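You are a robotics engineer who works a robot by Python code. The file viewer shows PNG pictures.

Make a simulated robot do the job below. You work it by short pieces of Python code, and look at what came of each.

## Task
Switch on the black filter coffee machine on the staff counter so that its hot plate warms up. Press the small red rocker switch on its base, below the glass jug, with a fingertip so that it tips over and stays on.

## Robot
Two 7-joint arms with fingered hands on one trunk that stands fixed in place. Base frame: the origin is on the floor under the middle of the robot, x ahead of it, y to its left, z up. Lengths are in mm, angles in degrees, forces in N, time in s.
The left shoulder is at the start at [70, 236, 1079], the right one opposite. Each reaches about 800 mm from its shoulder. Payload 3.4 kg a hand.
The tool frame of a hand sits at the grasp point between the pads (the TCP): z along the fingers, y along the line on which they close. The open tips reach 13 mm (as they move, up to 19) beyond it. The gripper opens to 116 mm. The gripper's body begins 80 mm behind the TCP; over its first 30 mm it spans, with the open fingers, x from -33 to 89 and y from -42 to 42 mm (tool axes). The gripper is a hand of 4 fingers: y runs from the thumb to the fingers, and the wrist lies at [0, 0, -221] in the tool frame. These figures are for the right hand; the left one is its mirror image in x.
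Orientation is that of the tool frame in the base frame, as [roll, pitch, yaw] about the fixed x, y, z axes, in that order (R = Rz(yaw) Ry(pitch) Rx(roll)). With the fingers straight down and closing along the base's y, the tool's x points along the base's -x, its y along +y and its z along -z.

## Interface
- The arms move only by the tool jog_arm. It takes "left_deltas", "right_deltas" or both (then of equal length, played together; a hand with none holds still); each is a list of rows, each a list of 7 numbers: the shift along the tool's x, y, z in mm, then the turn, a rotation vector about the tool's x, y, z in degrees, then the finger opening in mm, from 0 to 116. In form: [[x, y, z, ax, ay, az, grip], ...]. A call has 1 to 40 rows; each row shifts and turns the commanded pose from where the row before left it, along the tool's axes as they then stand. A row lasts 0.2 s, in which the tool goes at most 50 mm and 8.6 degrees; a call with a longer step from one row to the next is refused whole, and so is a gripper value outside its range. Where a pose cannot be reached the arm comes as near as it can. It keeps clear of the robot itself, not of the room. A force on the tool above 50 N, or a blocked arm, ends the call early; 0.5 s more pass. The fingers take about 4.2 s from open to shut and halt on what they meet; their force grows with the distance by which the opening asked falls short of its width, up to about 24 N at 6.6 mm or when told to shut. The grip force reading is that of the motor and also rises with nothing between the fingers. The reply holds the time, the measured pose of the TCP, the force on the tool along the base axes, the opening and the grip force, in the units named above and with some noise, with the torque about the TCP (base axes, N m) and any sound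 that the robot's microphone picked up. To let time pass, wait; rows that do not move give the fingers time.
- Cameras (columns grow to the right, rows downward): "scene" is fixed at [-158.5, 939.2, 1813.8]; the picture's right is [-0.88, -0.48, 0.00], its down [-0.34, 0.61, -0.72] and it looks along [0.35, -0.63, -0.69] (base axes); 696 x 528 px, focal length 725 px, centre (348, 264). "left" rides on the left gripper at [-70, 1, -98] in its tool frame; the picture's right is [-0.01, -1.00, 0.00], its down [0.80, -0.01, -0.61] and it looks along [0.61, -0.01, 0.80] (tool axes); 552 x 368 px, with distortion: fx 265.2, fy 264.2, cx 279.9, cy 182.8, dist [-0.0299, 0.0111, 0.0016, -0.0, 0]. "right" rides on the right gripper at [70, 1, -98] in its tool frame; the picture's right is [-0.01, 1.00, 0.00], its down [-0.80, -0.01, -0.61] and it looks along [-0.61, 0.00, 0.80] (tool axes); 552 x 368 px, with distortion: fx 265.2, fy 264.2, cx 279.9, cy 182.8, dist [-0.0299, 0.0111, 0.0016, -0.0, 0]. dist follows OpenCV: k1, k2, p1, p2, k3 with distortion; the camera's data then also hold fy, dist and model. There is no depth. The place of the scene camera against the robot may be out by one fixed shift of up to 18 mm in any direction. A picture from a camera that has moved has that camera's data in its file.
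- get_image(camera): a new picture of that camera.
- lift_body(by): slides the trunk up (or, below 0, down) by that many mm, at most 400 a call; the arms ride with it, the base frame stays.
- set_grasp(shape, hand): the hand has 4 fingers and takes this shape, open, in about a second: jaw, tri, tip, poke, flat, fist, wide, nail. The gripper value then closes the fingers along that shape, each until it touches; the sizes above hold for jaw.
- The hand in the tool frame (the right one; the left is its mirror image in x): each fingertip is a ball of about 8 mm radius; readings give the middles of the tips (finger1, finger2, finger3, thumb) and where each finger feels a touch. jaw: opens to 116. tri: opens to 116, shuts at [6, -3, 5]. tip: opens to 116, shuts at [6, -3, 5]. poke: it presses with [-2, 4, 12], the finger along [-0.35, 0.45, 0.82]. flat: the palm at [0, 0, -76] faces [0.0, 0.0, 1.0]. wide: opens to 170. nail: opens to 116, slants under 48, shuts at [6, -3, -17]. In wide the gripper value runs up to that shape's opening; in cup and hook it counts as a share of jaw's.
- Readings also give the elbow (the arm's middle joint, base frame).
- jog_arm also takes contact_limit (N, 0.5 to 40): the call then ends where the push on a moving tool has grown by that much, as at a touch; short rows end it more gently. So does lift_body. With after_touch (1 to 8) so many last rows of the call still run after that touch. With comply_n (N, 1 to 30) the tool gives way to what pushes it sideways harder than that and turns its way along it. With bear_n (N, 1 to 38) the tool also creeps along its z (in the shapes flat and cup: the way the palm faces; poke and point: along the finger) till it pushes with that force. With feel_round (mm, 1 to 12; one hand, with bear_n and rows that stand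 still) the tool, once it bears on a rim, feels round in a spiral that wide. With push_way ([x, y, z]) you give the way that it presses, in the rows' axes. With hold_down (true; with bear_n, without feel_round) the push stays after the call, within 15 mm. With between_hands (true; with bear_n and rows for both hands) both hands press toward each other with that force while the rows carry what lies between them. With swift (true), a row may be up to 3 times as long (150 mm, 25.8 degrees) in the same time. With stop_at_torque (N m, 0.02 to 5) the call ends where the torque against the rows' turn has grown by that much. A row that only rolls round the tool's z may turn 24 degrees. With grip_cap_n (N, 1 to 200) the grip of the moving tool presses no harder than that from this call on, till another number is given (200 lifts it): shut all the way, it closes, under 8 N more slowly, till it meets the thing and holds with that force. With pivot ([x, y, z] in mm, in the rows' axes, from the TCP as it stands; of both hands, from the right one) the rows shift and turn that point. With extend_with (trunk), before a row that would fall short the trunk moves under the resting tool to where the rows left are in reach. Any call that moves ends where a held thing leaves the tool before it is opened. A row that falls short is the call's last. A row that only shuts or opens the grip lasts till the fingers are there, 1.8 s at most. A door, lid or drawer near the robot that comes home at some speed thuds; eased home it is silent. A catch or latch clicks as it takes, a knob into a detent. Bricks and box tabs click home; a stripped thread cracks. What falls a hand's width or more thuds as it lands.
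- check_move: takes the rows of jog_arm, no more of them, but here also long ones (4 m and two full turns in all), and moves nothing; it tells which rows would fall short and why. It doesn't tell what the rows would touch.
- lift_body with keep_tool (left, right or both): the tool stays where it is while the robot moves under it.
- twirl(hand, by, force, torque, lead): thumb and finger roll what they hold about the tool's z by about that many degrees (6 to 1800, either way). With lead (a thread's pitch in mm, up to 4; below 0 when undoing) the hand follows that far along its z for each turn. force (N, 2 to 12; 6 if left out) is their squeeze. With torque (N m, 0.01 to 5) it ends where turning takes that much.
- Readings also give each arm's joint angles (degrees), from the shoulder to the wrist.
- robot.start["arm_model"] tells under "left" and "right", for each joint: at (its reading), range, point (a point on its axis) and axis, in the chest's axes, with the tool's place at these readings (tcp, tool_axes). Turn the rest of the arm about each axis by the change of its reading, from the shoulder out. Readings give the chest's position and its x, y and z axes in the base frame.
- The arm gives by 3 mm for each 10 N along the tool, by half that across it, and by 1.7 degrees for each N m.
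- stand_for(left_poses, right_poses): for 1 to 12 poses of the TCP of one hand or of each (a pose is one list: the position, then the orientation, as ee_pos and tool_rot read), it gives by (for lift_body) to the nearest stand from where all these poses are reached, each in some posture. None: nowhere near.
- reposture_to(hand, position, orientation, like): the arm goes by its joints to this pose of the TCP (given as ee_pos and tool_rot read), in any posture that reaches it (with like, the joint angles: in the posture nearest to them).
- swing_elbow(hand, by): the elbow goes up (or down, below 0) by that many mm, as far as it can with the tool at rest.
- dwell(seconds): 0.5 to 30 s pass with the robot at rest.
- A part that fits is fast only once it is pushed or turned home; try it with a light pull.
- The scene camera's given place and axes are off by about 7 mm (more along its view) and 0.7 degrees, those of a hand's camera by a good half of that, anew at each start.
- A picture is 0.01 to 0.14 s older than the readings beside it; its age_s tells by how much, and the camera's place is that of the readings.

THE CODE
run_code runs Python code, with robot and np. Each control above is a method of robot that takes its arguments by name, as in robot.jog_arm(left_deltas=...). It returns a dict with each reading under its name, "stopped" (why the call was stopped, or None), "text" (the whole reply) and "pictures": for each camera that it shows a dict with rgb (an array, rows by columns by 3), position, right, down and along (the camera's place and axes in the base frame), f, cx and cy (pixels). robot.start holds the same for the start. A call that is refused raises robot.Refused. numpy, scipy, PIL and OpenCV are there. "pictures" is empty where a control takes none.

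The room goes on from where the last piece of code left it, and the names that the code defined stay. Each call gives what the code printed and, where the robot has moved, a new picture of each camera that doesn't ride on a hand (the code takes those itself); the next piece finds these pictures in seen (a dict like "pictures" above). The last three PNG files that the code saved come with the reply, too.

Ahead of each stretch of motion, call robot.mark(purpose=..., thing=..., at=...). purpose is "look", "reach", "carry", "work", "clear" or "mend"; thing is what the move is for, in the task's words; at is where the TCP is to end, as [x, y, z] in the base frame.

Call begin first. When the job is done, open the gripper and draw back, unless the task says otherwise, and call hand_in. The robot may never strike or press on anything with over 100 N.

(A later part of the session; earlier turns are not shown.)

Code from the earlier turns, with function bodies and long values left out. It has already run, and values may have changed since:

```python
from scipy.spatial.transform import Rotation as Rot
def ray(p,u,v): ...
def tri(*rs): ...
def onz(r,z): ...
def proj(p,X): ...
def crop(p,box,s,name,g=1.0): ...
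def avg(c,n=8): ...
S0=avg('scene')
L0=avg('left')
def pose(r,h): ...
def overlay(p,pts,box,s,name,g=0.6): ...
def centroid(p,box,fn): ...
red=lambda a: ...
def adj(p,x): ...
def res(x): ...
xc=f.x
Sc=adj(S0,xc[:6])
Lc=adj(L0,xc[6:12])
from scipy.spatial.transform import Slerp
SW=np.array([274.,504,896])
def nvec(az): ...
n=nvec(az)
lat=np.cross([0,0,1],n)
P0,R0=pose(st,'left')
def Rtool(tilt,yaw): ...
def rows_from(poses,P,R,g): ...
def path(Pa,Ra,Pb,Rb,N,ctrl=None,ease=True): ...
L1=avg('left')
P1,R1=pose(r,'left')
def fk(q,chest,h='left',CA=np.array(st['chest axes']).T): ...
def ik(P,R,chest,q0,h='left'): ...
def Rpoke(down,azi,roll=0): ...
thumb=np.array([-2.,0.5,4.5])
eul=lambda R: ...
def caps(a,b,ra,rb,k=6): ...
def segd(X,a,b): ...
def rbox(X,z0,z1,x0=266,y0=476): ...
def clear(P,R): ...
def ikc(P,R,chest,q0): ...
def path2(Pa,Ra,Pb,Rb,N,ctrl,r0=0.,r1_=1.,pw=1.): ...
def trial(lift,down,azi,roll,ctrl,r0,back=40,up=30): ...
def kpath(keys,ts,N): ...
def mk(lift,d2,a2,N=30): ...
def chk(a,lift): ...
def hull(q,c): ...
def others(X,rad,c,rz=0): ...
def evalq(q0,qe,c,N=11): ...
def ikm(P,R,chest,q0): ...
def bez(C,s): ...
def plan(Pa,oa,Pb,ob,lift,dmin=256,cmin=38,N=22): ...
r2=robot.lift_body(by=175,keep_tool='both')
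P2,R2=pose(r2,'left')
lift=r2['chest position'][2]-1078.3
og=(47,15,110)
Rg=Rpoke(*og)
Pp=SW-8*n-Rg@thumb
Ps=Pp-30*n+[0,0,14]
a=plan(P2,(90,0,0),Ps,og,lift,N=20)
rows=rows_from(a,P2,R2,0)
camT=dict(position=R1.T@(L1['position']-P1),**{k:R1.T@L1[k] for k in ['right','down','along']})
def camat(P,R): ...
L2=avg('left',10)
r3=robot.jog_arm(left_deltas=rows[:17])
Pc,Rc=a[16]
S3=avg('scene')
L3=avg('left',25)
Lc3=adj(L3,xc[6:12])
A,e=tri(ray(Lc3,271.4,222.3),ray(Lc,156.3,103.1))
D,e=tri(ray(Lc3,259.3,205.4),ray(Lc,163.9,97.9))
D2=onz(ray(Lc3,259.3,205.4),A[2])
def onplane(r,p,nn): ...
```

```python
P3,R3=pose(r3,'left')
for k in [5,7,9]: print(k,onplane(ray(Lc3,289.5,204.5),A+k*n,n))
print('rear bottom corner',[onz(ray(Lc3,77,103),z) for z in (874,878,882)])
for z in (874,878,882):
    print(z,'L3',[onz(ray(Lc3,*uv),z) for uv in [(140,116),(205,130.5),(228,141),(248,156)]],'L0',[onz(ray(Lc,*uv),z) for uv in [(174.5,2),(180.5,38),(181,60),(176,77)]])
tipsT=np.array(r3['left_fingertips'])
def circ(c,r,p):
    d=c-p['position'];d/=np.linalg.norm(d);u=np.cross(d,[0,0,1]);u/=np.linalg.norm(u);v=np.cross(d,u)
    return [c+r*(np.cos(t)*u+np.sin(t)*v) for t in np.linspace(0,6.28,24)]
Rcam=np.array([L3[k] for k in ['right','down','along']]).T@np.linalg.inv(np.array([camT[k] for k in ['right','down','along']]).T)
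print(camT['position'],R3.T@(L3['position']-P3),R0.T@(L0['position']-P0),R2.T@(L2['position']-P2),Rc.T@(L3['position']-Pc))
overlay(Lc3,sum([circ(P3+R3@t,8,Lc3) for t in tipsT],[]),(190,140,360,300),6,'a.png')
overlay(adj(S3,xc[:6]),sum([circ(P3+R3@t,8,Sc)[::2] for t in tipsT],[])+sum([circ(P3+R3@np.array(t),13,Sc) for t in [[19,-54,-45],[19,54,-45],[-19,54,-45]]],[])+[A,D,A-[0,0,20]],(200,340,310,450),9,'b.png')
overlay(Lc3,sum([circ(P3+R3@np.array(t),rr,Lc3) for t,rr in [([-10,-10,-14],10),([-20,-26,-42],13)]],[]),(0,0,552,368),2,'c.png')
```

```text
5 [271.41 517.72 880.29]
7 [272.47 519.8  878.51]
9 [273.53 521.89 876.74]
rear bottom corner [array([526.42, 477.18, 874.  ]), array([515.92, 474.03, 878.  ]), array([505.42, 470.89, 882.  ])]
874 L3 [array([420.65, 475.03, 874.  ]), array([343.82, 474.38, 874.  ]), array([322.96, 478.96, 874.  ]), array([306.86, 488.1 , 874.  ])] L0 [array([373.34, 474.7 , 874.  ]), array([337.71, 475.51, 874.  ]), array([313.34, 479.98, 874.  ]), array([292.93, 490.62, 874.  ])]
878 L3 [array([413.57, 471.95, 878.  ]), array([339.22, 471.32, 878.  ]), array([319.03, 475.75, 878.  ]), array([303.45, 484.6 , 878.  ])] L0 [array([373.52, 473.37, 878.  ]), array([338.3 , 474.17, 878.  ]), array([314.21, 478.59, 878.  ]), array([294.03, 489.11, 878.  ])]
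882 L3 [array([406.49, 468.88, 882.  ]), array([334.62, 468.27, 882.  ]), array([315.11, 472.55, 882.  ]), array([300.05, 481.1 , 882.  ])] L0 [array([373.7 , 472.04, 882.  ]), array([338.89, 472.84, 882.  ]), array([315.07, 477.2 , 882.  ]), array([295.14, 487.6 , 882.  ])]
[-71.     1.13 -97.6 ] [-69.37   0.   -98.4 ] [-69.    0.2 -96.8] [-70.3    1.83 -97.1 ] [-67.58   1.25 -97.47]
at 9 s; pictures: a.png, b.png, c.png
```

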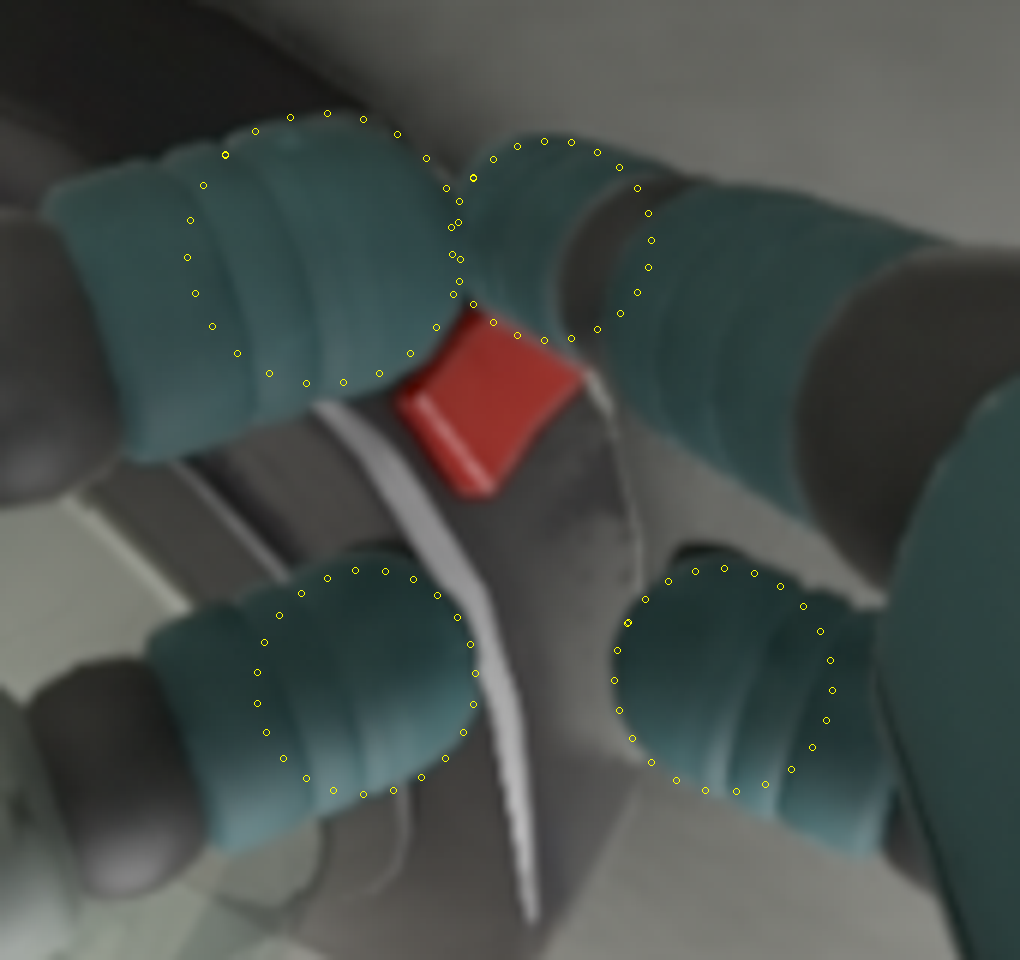

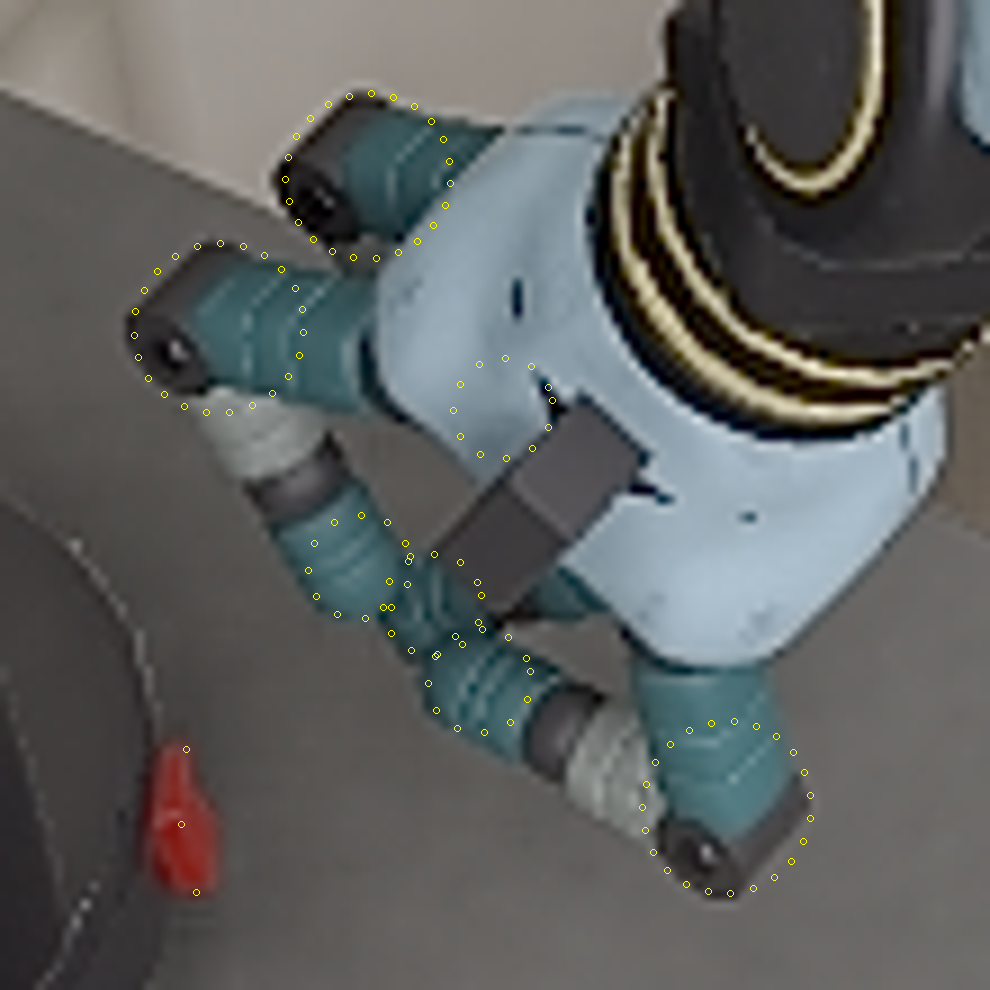

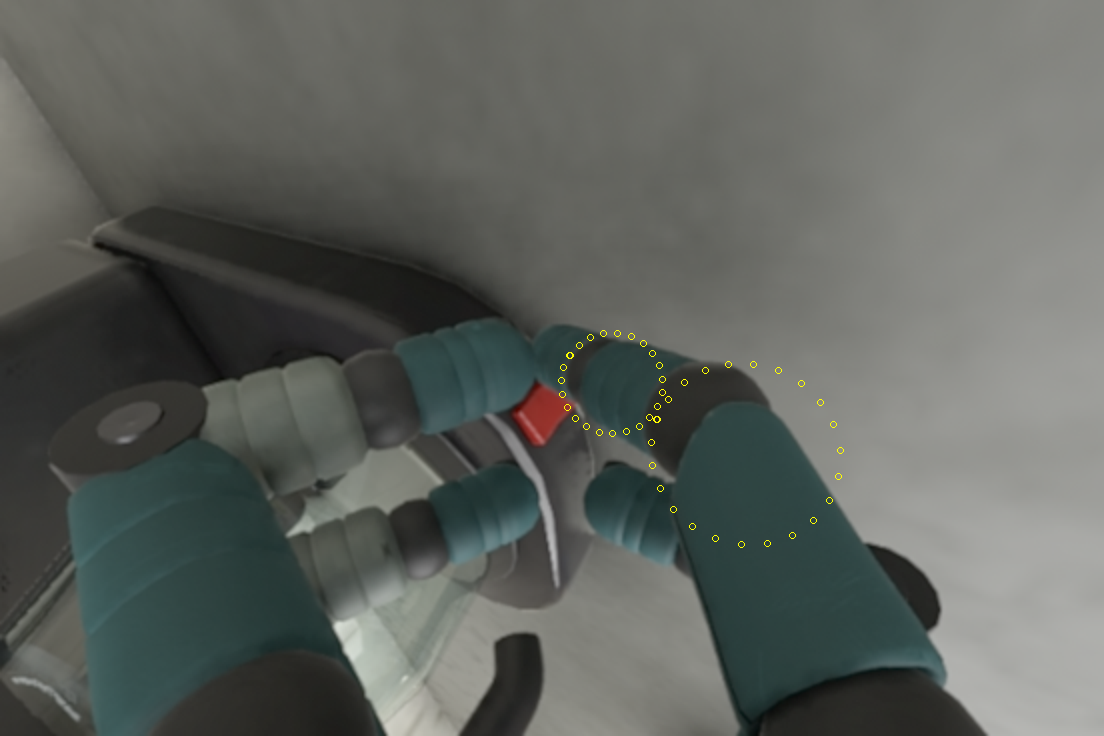

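```python
ZC=877
thumb=np.array([-0.8,-0.2,6.0])
camB=np.mean([Rr.T@np.array([Lx[k] for k in ['right','down','along']]).T for Rr,Lx in [(R0,L0),(R1,L1),(R2,L2),(R3,L3)]],0)
def truepose(L):
    R=Rot.from_matrix(np.array([L[k] for k in ['right','down','along']]).T@np.linalg.inv(camB)).as_matrix()
    return L['position']-R@np.array([-70,0.9,-97.7]),R
Pt,Rt=truepose(L3);print(Pt,eul(Rt))
CP=np.array([273.4,503.0,890.3])
Rg=Rpoke(48,15,112);Pp=CP-8*n-Rg@thumb;Ps=Pp-10*n
print(Pp,clear(Pp,Rg),clear(Pp+3*n,Rg))
sl=Slerp([0,1],Rot.from_matrix([Rt,Rg]));Cb=[Pt,Pt+[-6,13,-8],Ps-12*n+[0,0,4],Ps]
b=[(bez(Cb,s),sl(min(1,s*1.15)).as_matrix()) for s in [.18,.42,.66,.86,1.]]
for p,R in b: print(p,clear(p,R).round(0))
t=robot.check_move(left_deltas=rows_from(b+[(Pp,Rg),(Pp+7*n,Rg)],Pt,Rt,0))['text'];print(t)
if 'every row' in t:
    robot.mark(purpose='reach',thing='red rocker switch of the coffee machine',at=[float(v) for v in Ps])
    r4=robot.jog_arm(left_deltas=rows_from(b,Pt,Rt,0));print(r4['stopped']);print(r4['text'])
    L4=avg('left',15);S4=avg('scene');Lc4=adj(L4,xc[6:12])
    P4,R4=truepose(L4);print(P4,Ps,eul(R4),eul(Rg))
    swp=[A,D,A-[0,0,20]-1.5*n,D-[0,0,20]-1.5*n,CP]
    overlay(Lc4,swp,(0,0,552,368),2,'a.png')
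    overlay(Lc4,swp,(215,110,335,230),8,'b.png')
    overlay(adj(S4,xc[:6]),swp,(190,380,300,480),9,'c.png')
```

```text
[250.29 461.37 921.6 ] [np.float64(151.08479102511535), np.float64(-5.389826252978477), np.float64(87.05284187195718)]
[262.91 498.46 895.08] [ 9.78  5.84 18.27 37.49 70.92] [ 9.78  3.41 15.31 36.35 68.7 ]
[247.65 468.31 916.75] [35. 37. 40. 61. 57.]
[246.2  477.04 909.33] [27. 31. 38. 54. 64.]
[247.43 484.79 902.14] [18. 25. 36. 48. 71.]
[250.75 490.15 897.34] [12. 20. 33. 45. 75.]
[254.43 493.16 895.08] [10. 15. 28. 42. 75.]
every row is in reach
left fingertips at the last pose, as now bent (base frame): [[264.0, 476.0, 915.0], [265.0, 513.0, 925.0], [245.0, 518.0, 909.0], [272.0, 501.0, 892.0]]
None
time_s: 11.1
left_ee_pos: [254.8, 491.7, 895.4]
left_tool_rot: [140.1, -14.4, 88.4]
left_wrist_force: [0.7, 0.2, -0.3]
left_torque: [0.03, 0.01, 0.01]
left_opening: 0.1
left_grasp_force: 0.1
left_shape: poke
left_fingertips: [[-19.7, 12.9, -20.6], [19.2, 12.6, -21.5], [19.1, -13.5, -21.1], [-0.5, -0.7, 6.4]]
left_joint angles: [83.2, 138.9, -132.6, 131.4, -165.0, 16.0, -147.1]
left_elbow: [-123.9, 432.2, 1258.6]
right_ee_pos: [472.5, 47.5, 1157.4]
right_tool_rot: [-179.8, -0.1, 180.0]
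right_wrist_force: [-0.3, 0.7, -0.5]
right_torque: [0.02, 0.0, -0.02]
right_opening: 115.7
right_grasp_force: 0.0
right_shape: jaw
right_fingertips: [[19.2, 66.6, 5.1], [-18.1, 65.8, 4.7], [-19.6, -65.8, 4.8], [19.0, -66.4, 5.3]]
right_joint angles: [118.8, 1.3, -105.6, 69.6, -58.0, 87.5, 153.6]
right_elbow: [314.8, -213.4, 1382.1]
left joints allow a turn about the tool's z of: [20.0, -350.0]
trunk travel left (down, up): [-761.0, 179.0]
chest position: [1.6, 2.4, 1254.0]
chest axes: [[1.0, 0.0, -0.0014], [0.0, 1.0, -0.0017], [0.0014, 0.0017, 1.0]]
[254.66 491.48 894.57] [254.43 493.16 895.08] [np.float64(140.12611720900068), np.float64(-14.294995484029057), np.float64(88.45260620590967)] [np.float64(140.1435172417364), np.float64(-14.516614631455859), np.float64(88.28761548456302)]
at 11 s; pictures: scene, a.png, b.png, c.png
```

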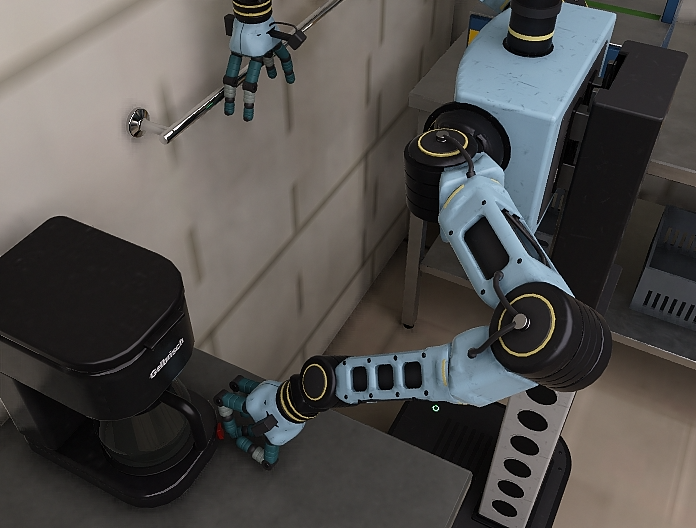

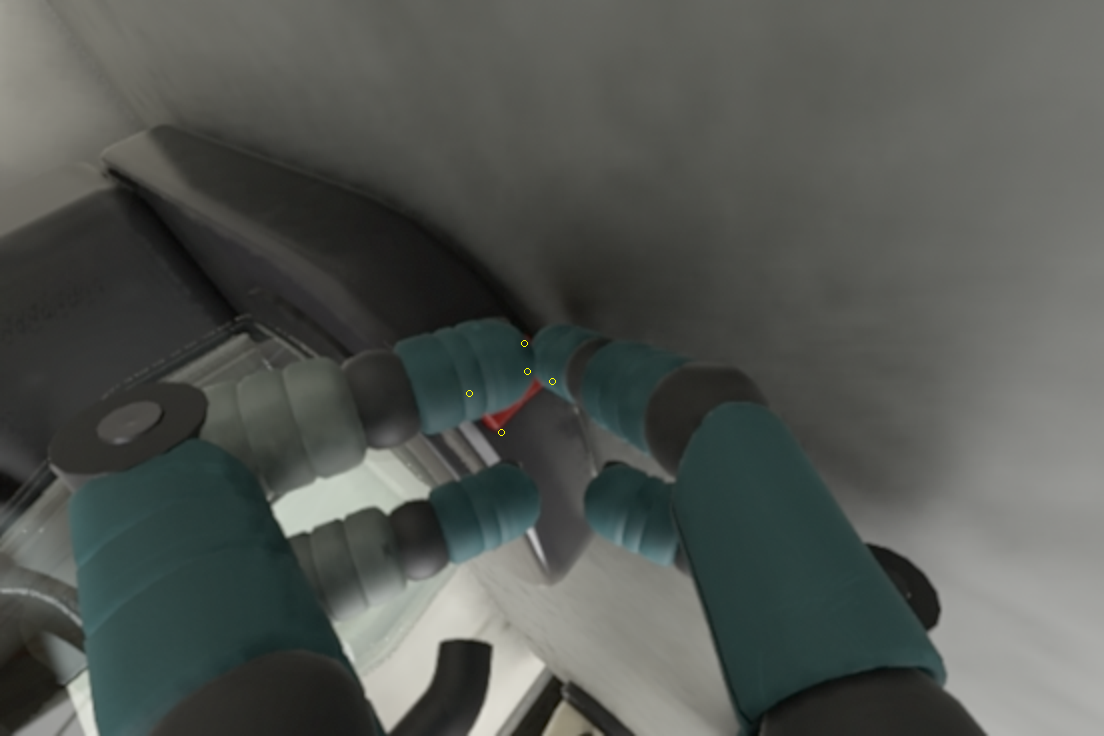

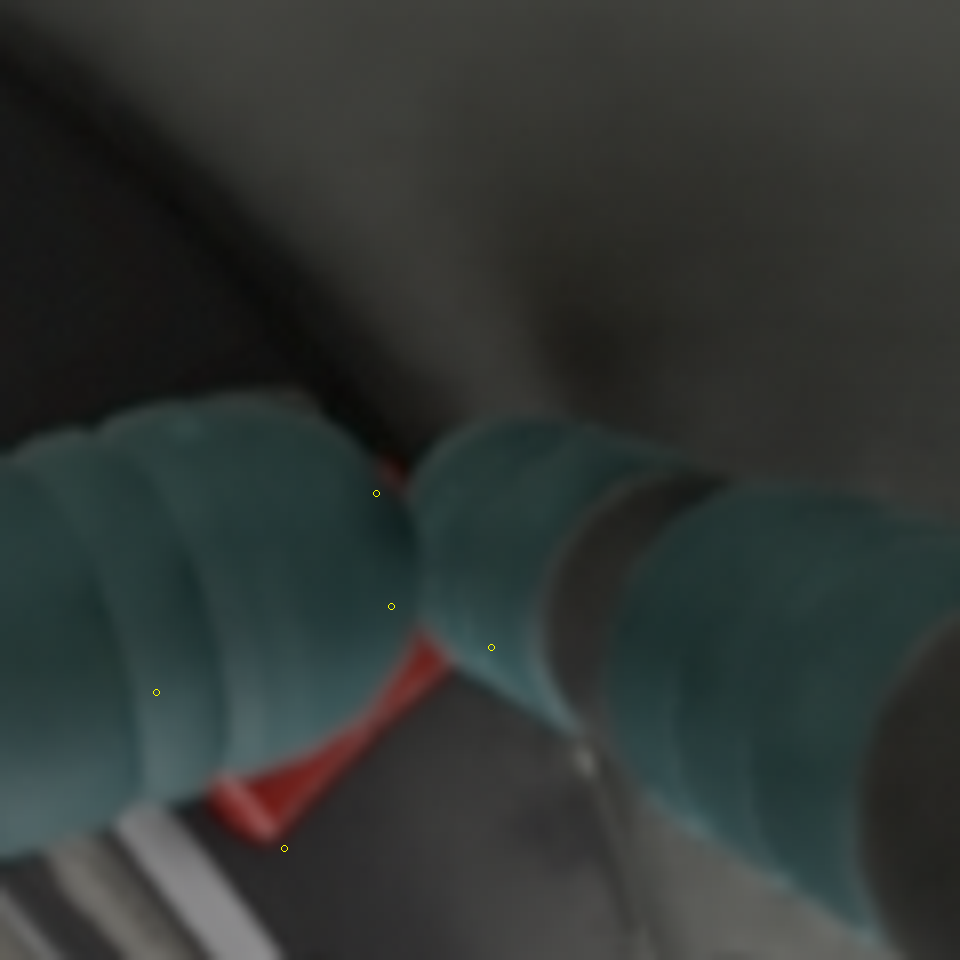

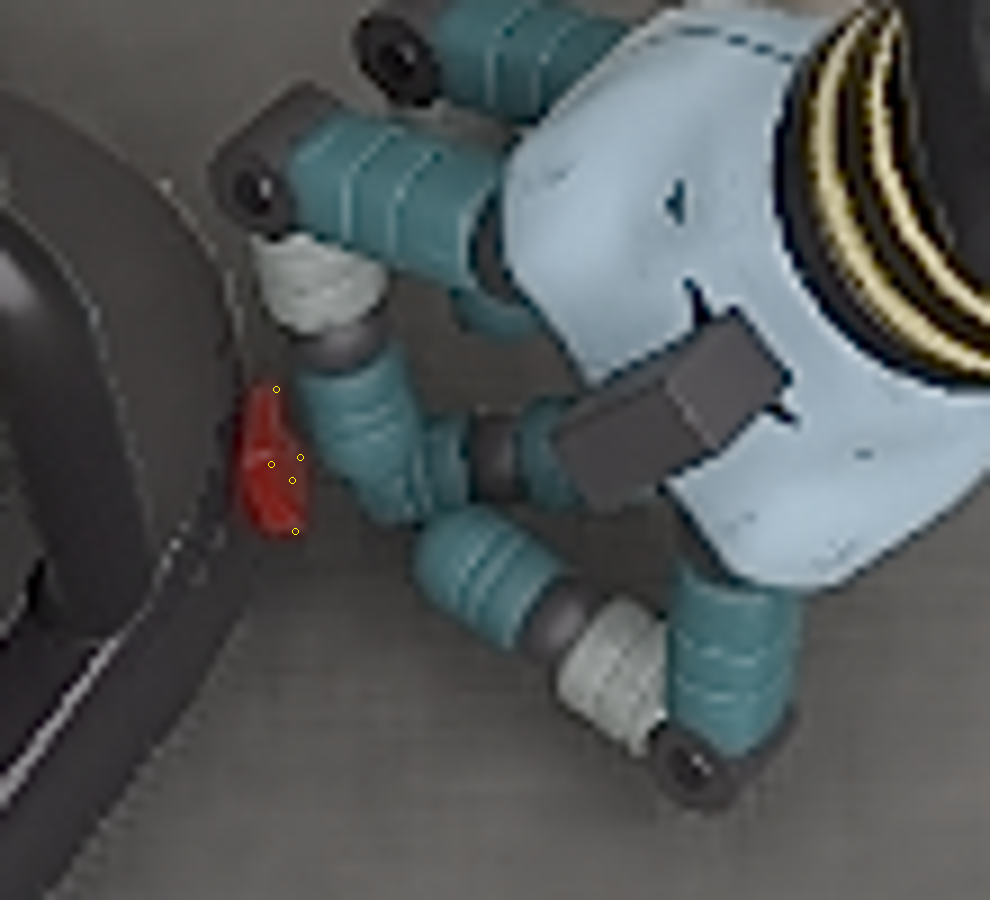

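```python
Pp=CP-0.5*lat-8*n-R4@thumb;Pp[2]=P4[2]+0.2
d0=(P4-Pp)@n;print(d0,(P4-Pp)@lat)
ds=[-7.5,-4.5,-2.5,-1.2]+list(np.arange(-0.4,7.1,0.7))
c=[(Pp+d*n,R4) for d in ds]
rw=rows_from(c,P4,R4,0)
t=robot.check_move(left_deltas=rw)['text'];print(t)
if 'every row' in t:
    robot.mark(purpose='work',thing='red rocker switch of the coffee machine',at=[float(v) for v in Pp+3*n])
    r5=robot.jog_arm(left_deltas=rw,contact_limit=6);print(r5['stopped']);print(r5['text'])
    L5=avg('left',10);S5=avg('scene');Lc5=adj(L5,xc[6:12])
    P5,R5=truepose(L5);print(P5,(P5-Pp)@n,(P5-Pp)@lat)
    overlay(Lc5,swp,(0,0,552,368),2,'a.png')
    overlay(Lc5,swp,(215,110,335,230),8,'b.png')
    overlay(adj(S5,xc[:6]),swp,(190,380,300,480),9,'c.png')
```

```text
-10.701276078169009 -1.0467503888496148
every row is in reach
left fingertips at the last pose, as now bent (base frame): [[263.0, 477.0, 916.0], [264.0, 514.0, 926.0], [245.0, 519.0, 910.0], [271.0, 502.0, 893.0]]
stopped in row 13 (left hand): the force on the tool changed by as much as was asked; the commanded pose now lies on the row's line, as far along as the tool got
time_s: 14.1
left_ee_pos: [260.5, 497.9, 896.8]
left_tool_rot: [140.1, -14.3, 88.4]
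left_wrist_force: [-2.0, -1.6, -0.1]
left_torque: [-0.01, 0.02, -0.01]
left_opening: 0.1
left_grasp_force: 0.1
left_shape: poke
left_fingertips: [[-19.7, 12.9, -20.6], [19.2, 12.6, -21.5], [19.1, -13.5, -21.1], [-0.5, -0.7, 6.4]]
left_touch: [-, -, -, [3.6, 1.3, 11.4]]
left_joint angles: [82.6, 136.6, -131.0, 130.0, -163.5, 16.0, -146.4]
left_elbow: [-113.4, 442.0, 1257.3]
right_ee_pos: [471.8, 47.5, 1159.0]
right_tool_rot: [-179.8, -0.1, 180.0]
right_wrist_force: [0.4, 0.5, 0.0]
right_torque: [0.0, 0.0, -0.01]
right_opening: 115.7
right_grasp_force: 0.1
right_shape: jaw
right_fingertips: [[19.2, 66.6, 5.1], [-18.1, 65.8, 4.7], [-19.6, -65.8, 4.8], [19.0, -66.4, 5.3]]
right_joint angles: [118.7, 1.3, -105.6, 69.5, -58.0, 87.6, 153.5]
right_elbow: [313.2, -212.9, 1379.3]
left joints allow a turn about the tool's z of: [20.0, -350.0]
trunk travel left (down, up): [-760.0, 180.0]
chest position: [1.1, 2.3, 1254.0]
chest axes: [[1.0, -0.0001, -0.0009], [0.0001, 1.0, -0.0016], [0.0009, 0.0016, 1.0]]
heard: click
stopped in row 13 (left hand): the force on the tool changed by as much as was asked; the commanded pose now lies on the row's line, as far along as the tool got
[260.91 499.46 897.53] -1.1728408644673916 2.4049157732939968
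at 14 s; pictures: scene, a.png, b.png, c.png
```

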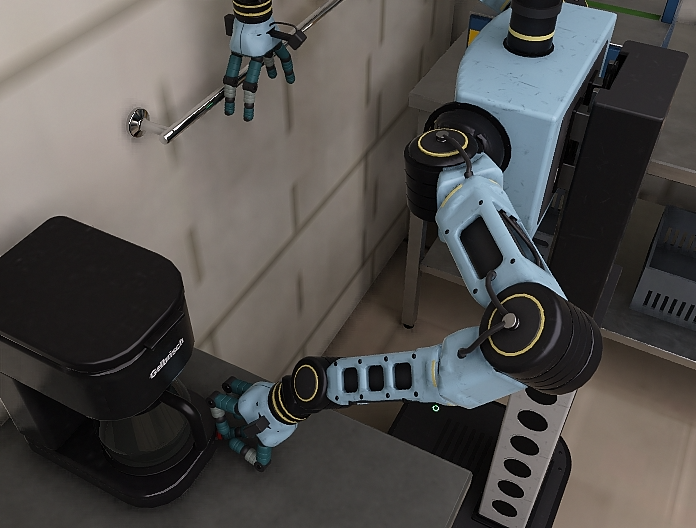

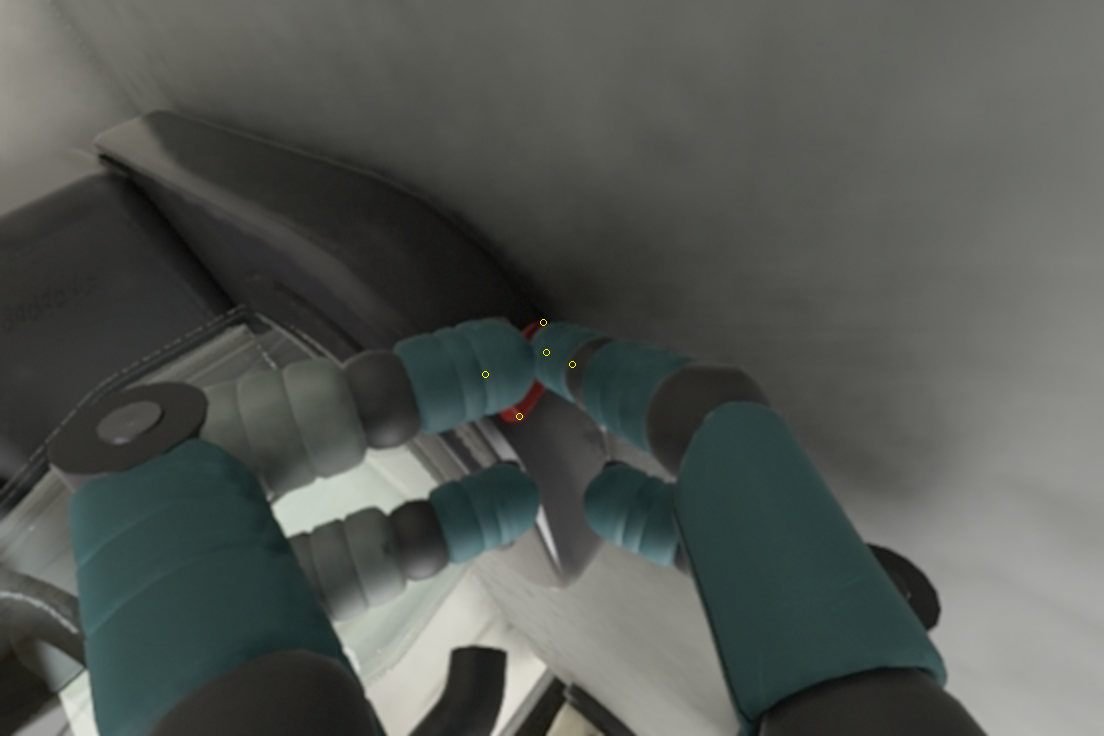

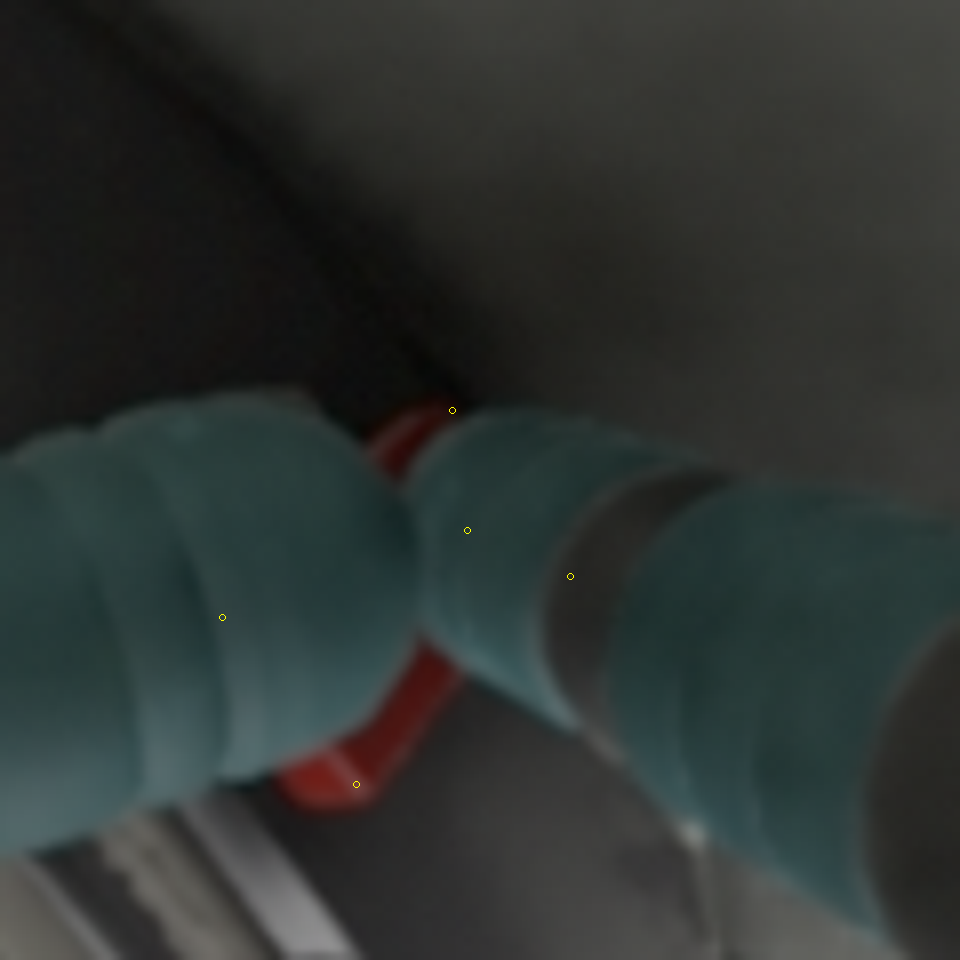

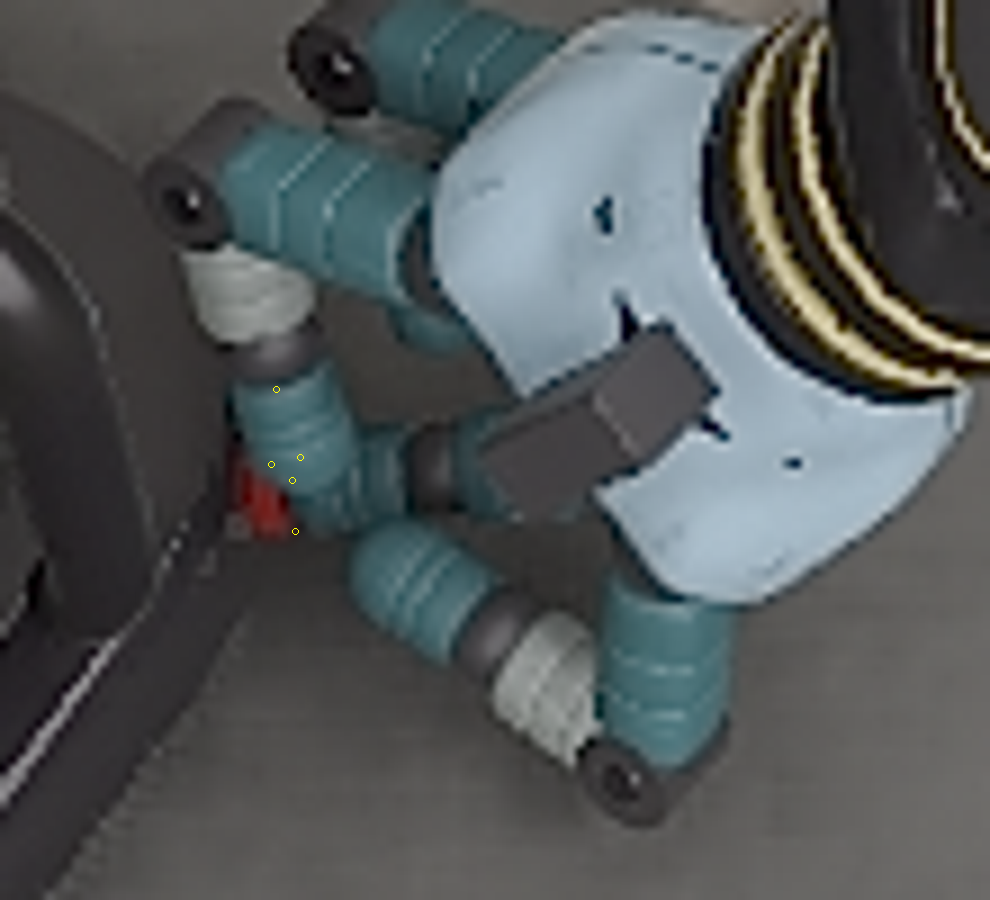

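```python
Pb=P5-20*n+[0,0,7];Pe=np.array([292.,362,1000])
back=[(P5-5*n,R5),(P5-12*n+[0,0,2],R5),(Pb,Rpoke(49,14,110))]
back+=plan(Pb,(49,14,110),Pe,(90,0,80),175,N=11)
for p,R in back: print(p.round(0),clear(p,R).round(0),proj(camat(p,R),SW).round(0))
rw=rows_from(back,P5,R5,0)
t=robot.check_move(left_deltas=rw)['text'];print(t,max(np.linalg.norm(x[3:6]) for x in rw))
if 'every row' in t and min(clear(p,R).min() for p,R in back[3:])>18:
    robot.mark(purpose='clear',thing='red rocker switch of the coffee machine',at=[float(v) for v in Pe])
    r6=robot.jog_arm(left_deltas=rw);print(r6['stopped']);print(r6['text'])
    L6=avg('left',15);S6=avg('scene',20);Lc6=adj(L6,xc[6:12])
    overlay(Lc6,swp,(0,0,552,368),2,'a.png')
    u,v=proj(Lc6,SW).astype(int);overlay(Lc6,swp,(u-25,v-25,u+25,v+25),16,'b.png')
    crop(np.hstack([S3['rgb'][415:445,205:235],S6['rgb'][415:445,205:235]]),(0,0,60,30),20,'c.png',0.6)
```

```text
[257. 497. 898.] [12. 13. 24. 38. 71.] [261. 186.]
[251. 493. 900.] [14. 20. 32. 42. 73.] [257. 183.]
[244. 489. 905.] [19. 28. 39. 45. 70.] [255. 179.]
[246. 481. 907.] [24. 29. 38. 51. 67.] [260. 189.]
[250. 471. 911.] [29. 31. 38. 59. 60.] [268. 201.]
[254. 459. 917.] [37. 36. 39. 69. 52.] [276. 213.]
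[260. 445. 925.] [46. 43. 43. 75. 43.] [283. 224.]
[266. 431. 934.] [57. 53. 50. 85. 37.] [289. 232.]
[272. 417. 944.] [69. 65. 60. 98. 37.] [291. 237.]
[278. 403. 956.] [ 82.  80.  71. 112.  43.] [291. 239.]
[283. 390. 968.] [ 95.  95.  82. 126.  48.] [287. 238.]
[287. 379. 981.] [107. 111.  94. 140.  55.] [282. 236.]
[290. 369. 992.] [119. 124. 100. 149.  63.] [277. 234.]
[ 292.  362. 1000.] [127. 135. 106. 155.  69.] [273. 232.]
every row is in reach
left fingertips at the last pose, as now bent (base frame): [[310.0, 344.0, 1020.0], [303.0, 382.0, 1020.0], [278.0, 377.0, 1020.0], [294.0, 360.0, 993.0]] 5.856944864747362
None
time_s: 17.5
left_ee_pos: [294.8, 361.9, 998.6]
left_tool_rot: [-179.9, -0.6, 99.9]
left_wrist_force: [-0.1, 0.7, -0.4]
left_torque: [0.01, -0.02, 0.0]
left_opening: 0.1
left_grasp_force: 0.1
left_shape: poke
left_fingertips: [[-19.7, 12.9, -20.6], [19.2, 12.6, -21.5], [19.1, -13.5, -21.1], [-0.5, -0.7, 6.4]]
left_joint angles: [52.0, 106.5, -63.4, 139.6, -91.7, 76.0, -134.2]
left_elbow: [34.4, 502.7, 1297.0]
right_ee_pos: [471.9, 47.6, 1159.1]
right_tool_rot: [-179.8, -0.1, 180.0]
right_wrist_force: [-0.3, -0.3, -0.2]
right_torque: [-0.01, 0.01, 0.0]
right_opening: 115.7
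right_grasp_force: 0.0
right_shape: jaw
right_fingertips: [[19.2, 66.6, 5.1], [-18.1, 65.8, 4.7], [-19.6, -65.8, 4.8], [19.0, -66.4, 5.3]]
right_joint angles: [118.9, 1.4, -105.6, 69.9, -58.0, 87.4, 153.8]
right_elbow: [315.1, -215.1, 1379.7]
left joints allow a turn about the tool's z of: [30.0, -300.0]
trunk travel left (down, up): [-760.0, 180.0]
chest position: [2.2, 3.0, 1254.2]
chest axes: [[1.0, 0.0, -0.0021], [0.0, 1.0, -0.0016], [0.0021, 0.0016, 1.0]]
at 17 s; pictures: scene, a.png, b.png, c.png
```

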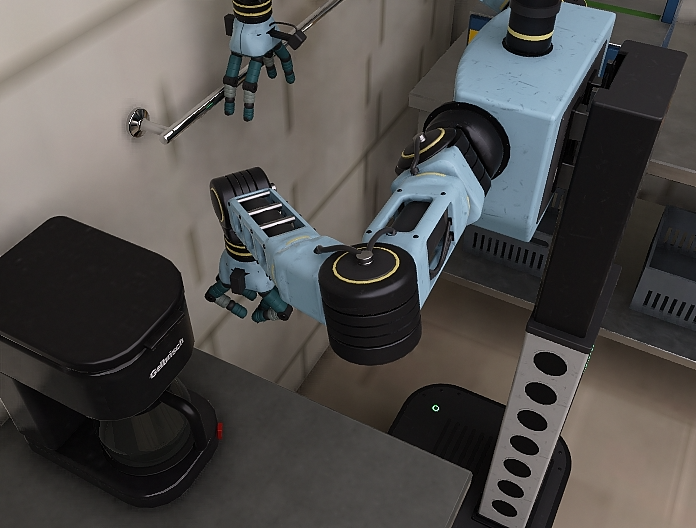

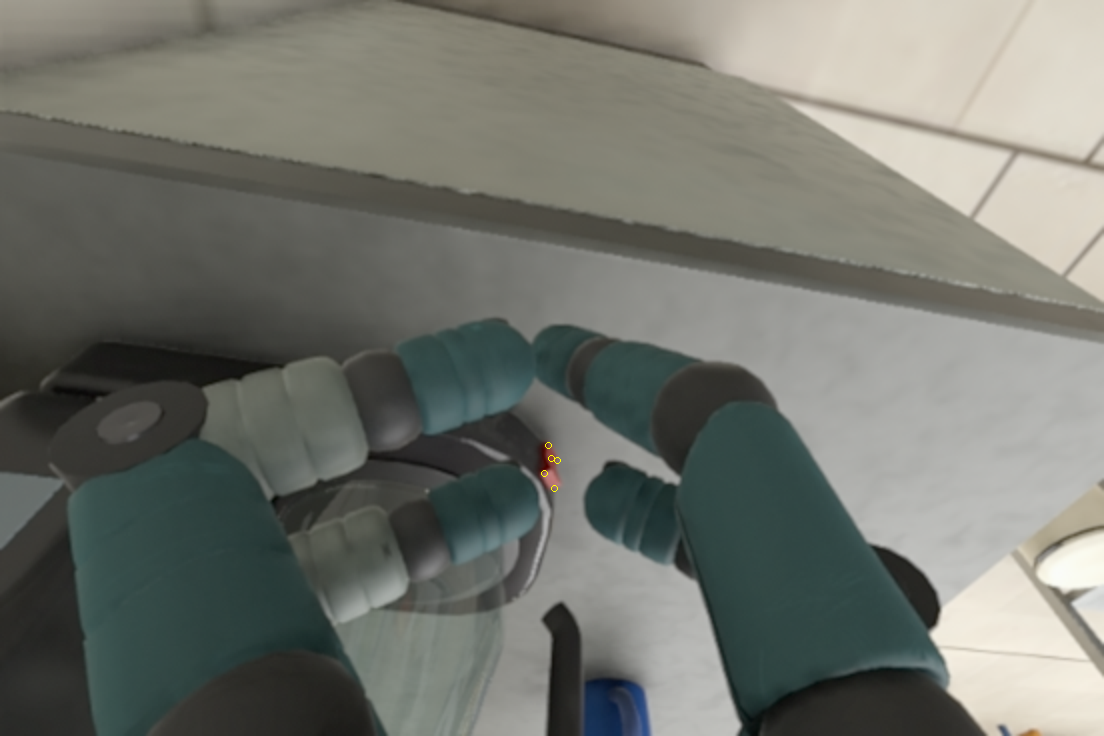

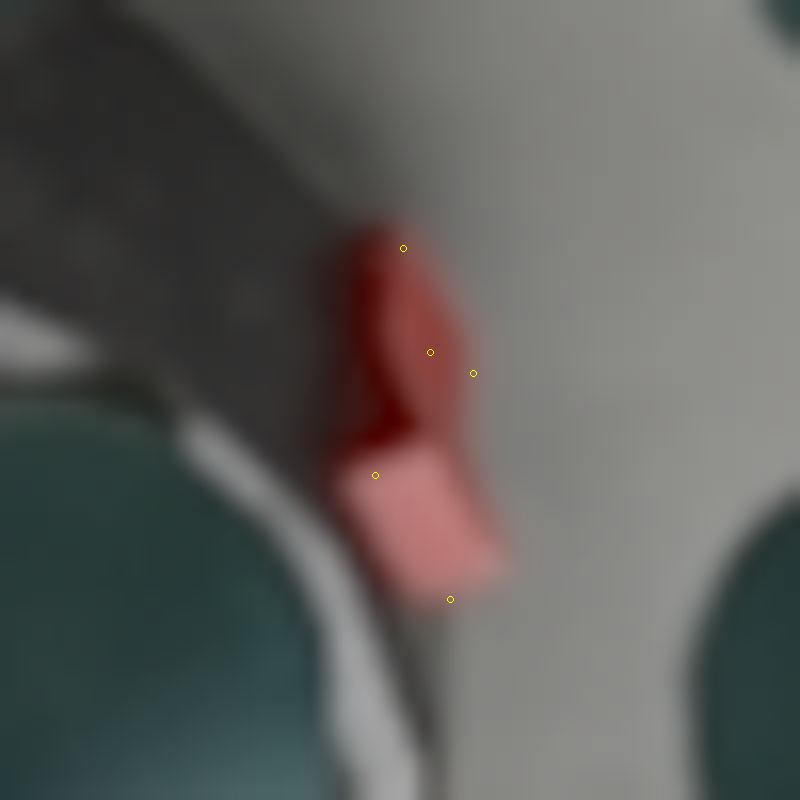

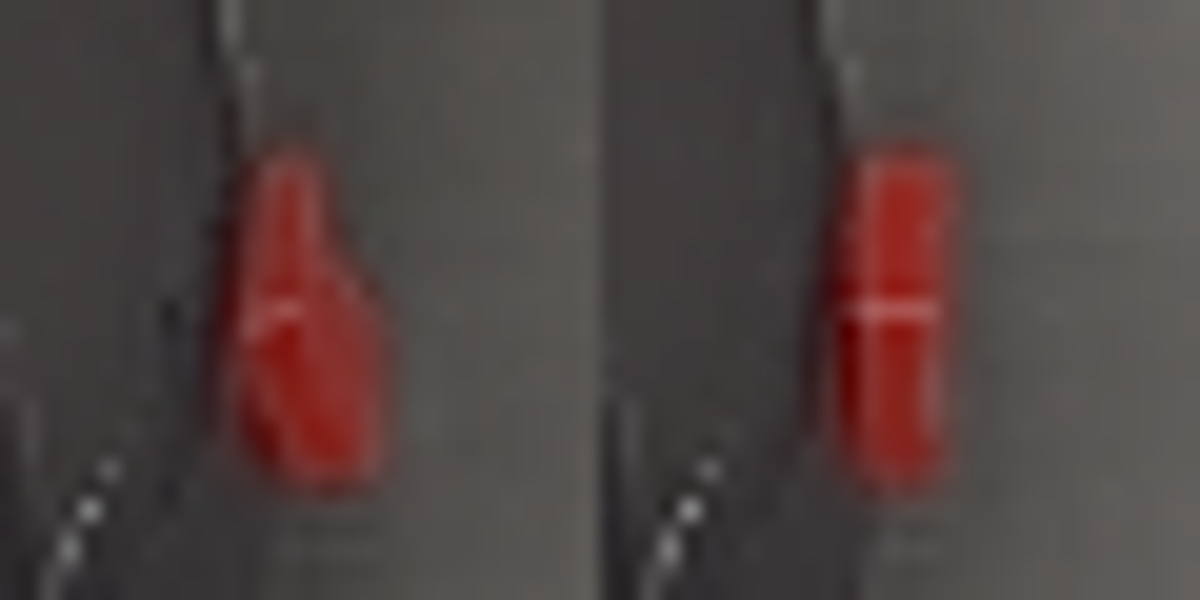

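```python
robot.mark(purpose='clear',thing='red rocker switch of the coffee machine',at=[float(v) for v in r6['left_ee_pos']])
r7=robot.set_grasp(shape='jaw',hand='left');print(r7['stopped'],r7['left_opening'],r7['left_wrist_force'],r7.get('heard'))
S7=avg('scene',15);L7=avg('left',8)
crop(np.hstack([S0['rgb'][415:445,205:235],S7['rgb'][415:445,205:235]]),(0,0,60,30),20,'a.png',0.6)
crop(np.hstack([S0['rgb'][200:528,0:250],S7['rgb'][200:528,0:250]]),(0,0,500,328),2,'b.png',0.6)
crop(L7,(0,0,552,368),2,'c.png',0.7)
```

```text
None 112.9 [-0.2, 0.8, 0.4] None
at 18 s; pictures: scene, a.png, b.png, c.png
```

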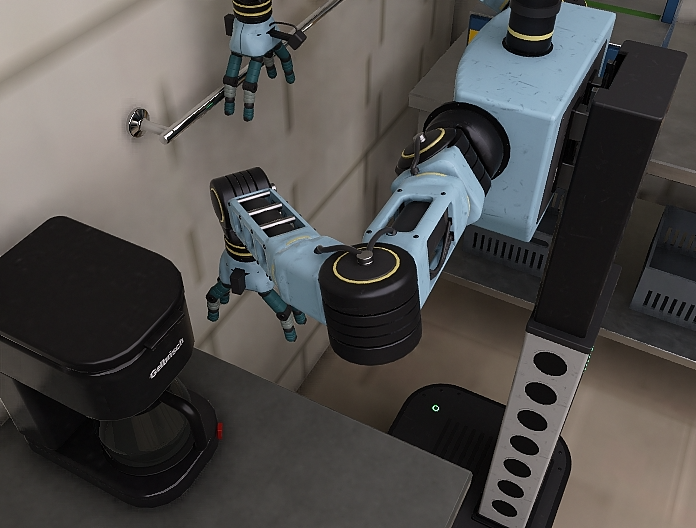

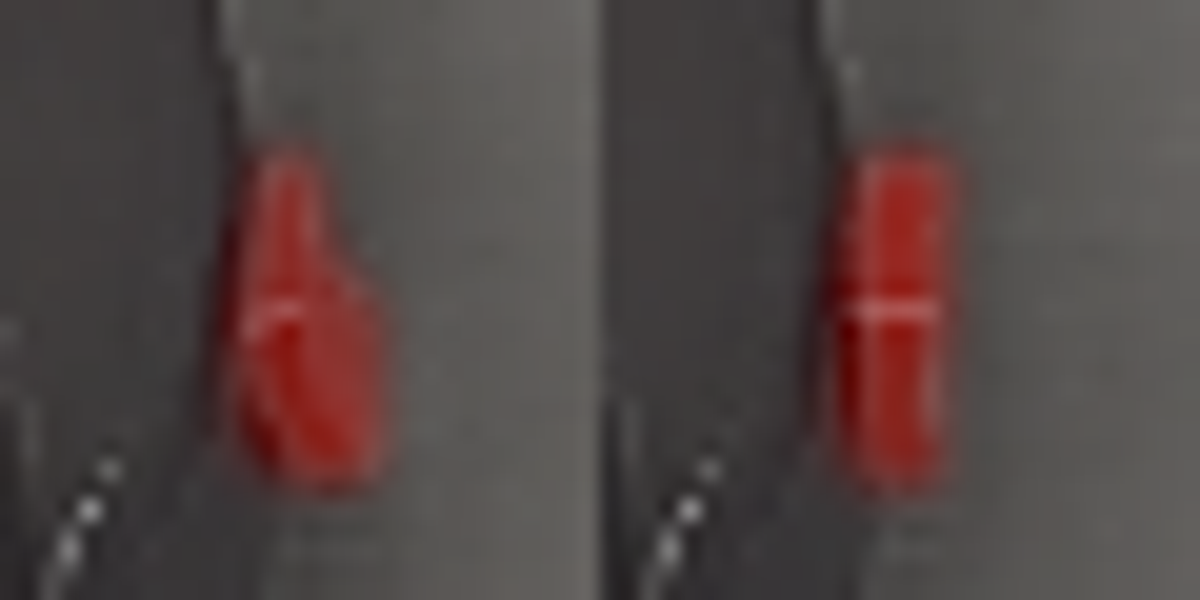

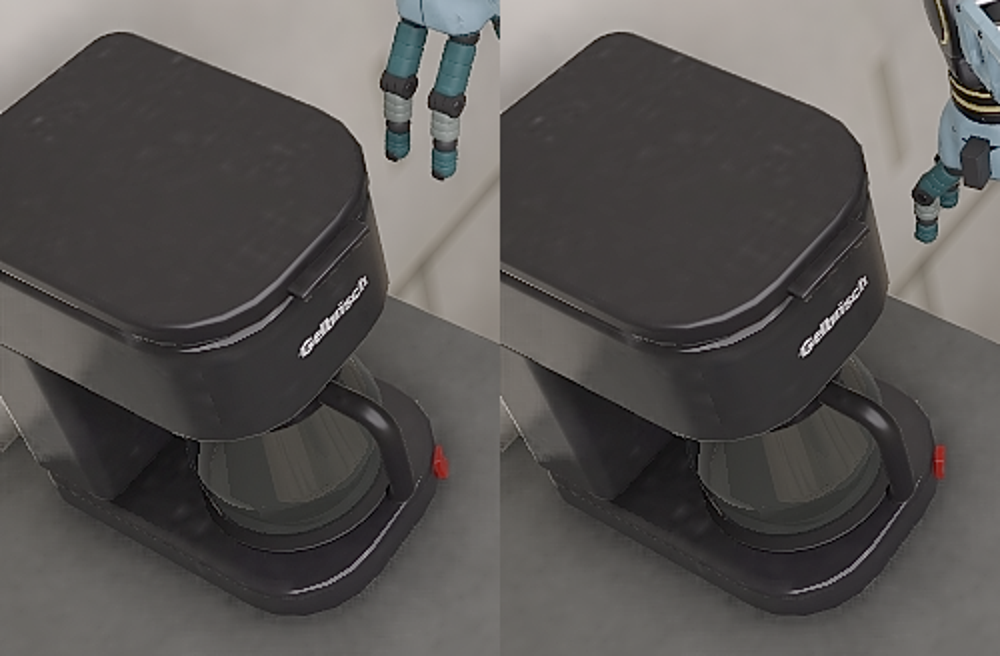

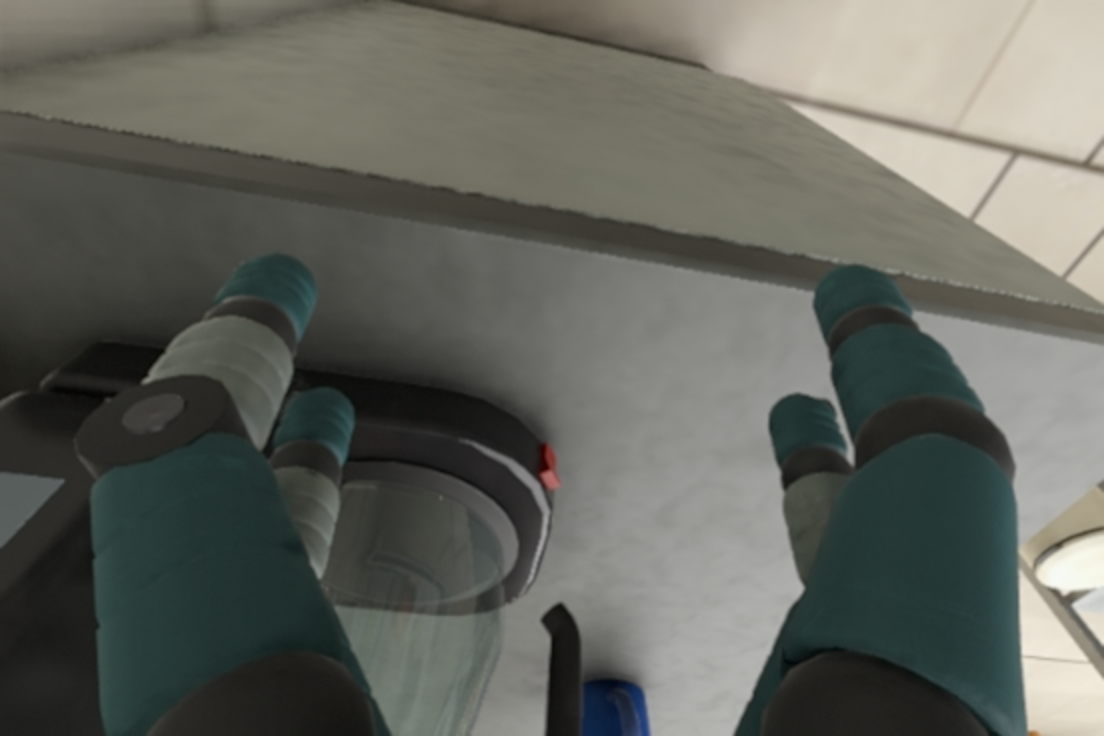

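Request:
hand_in()

```text
Handed in.
```

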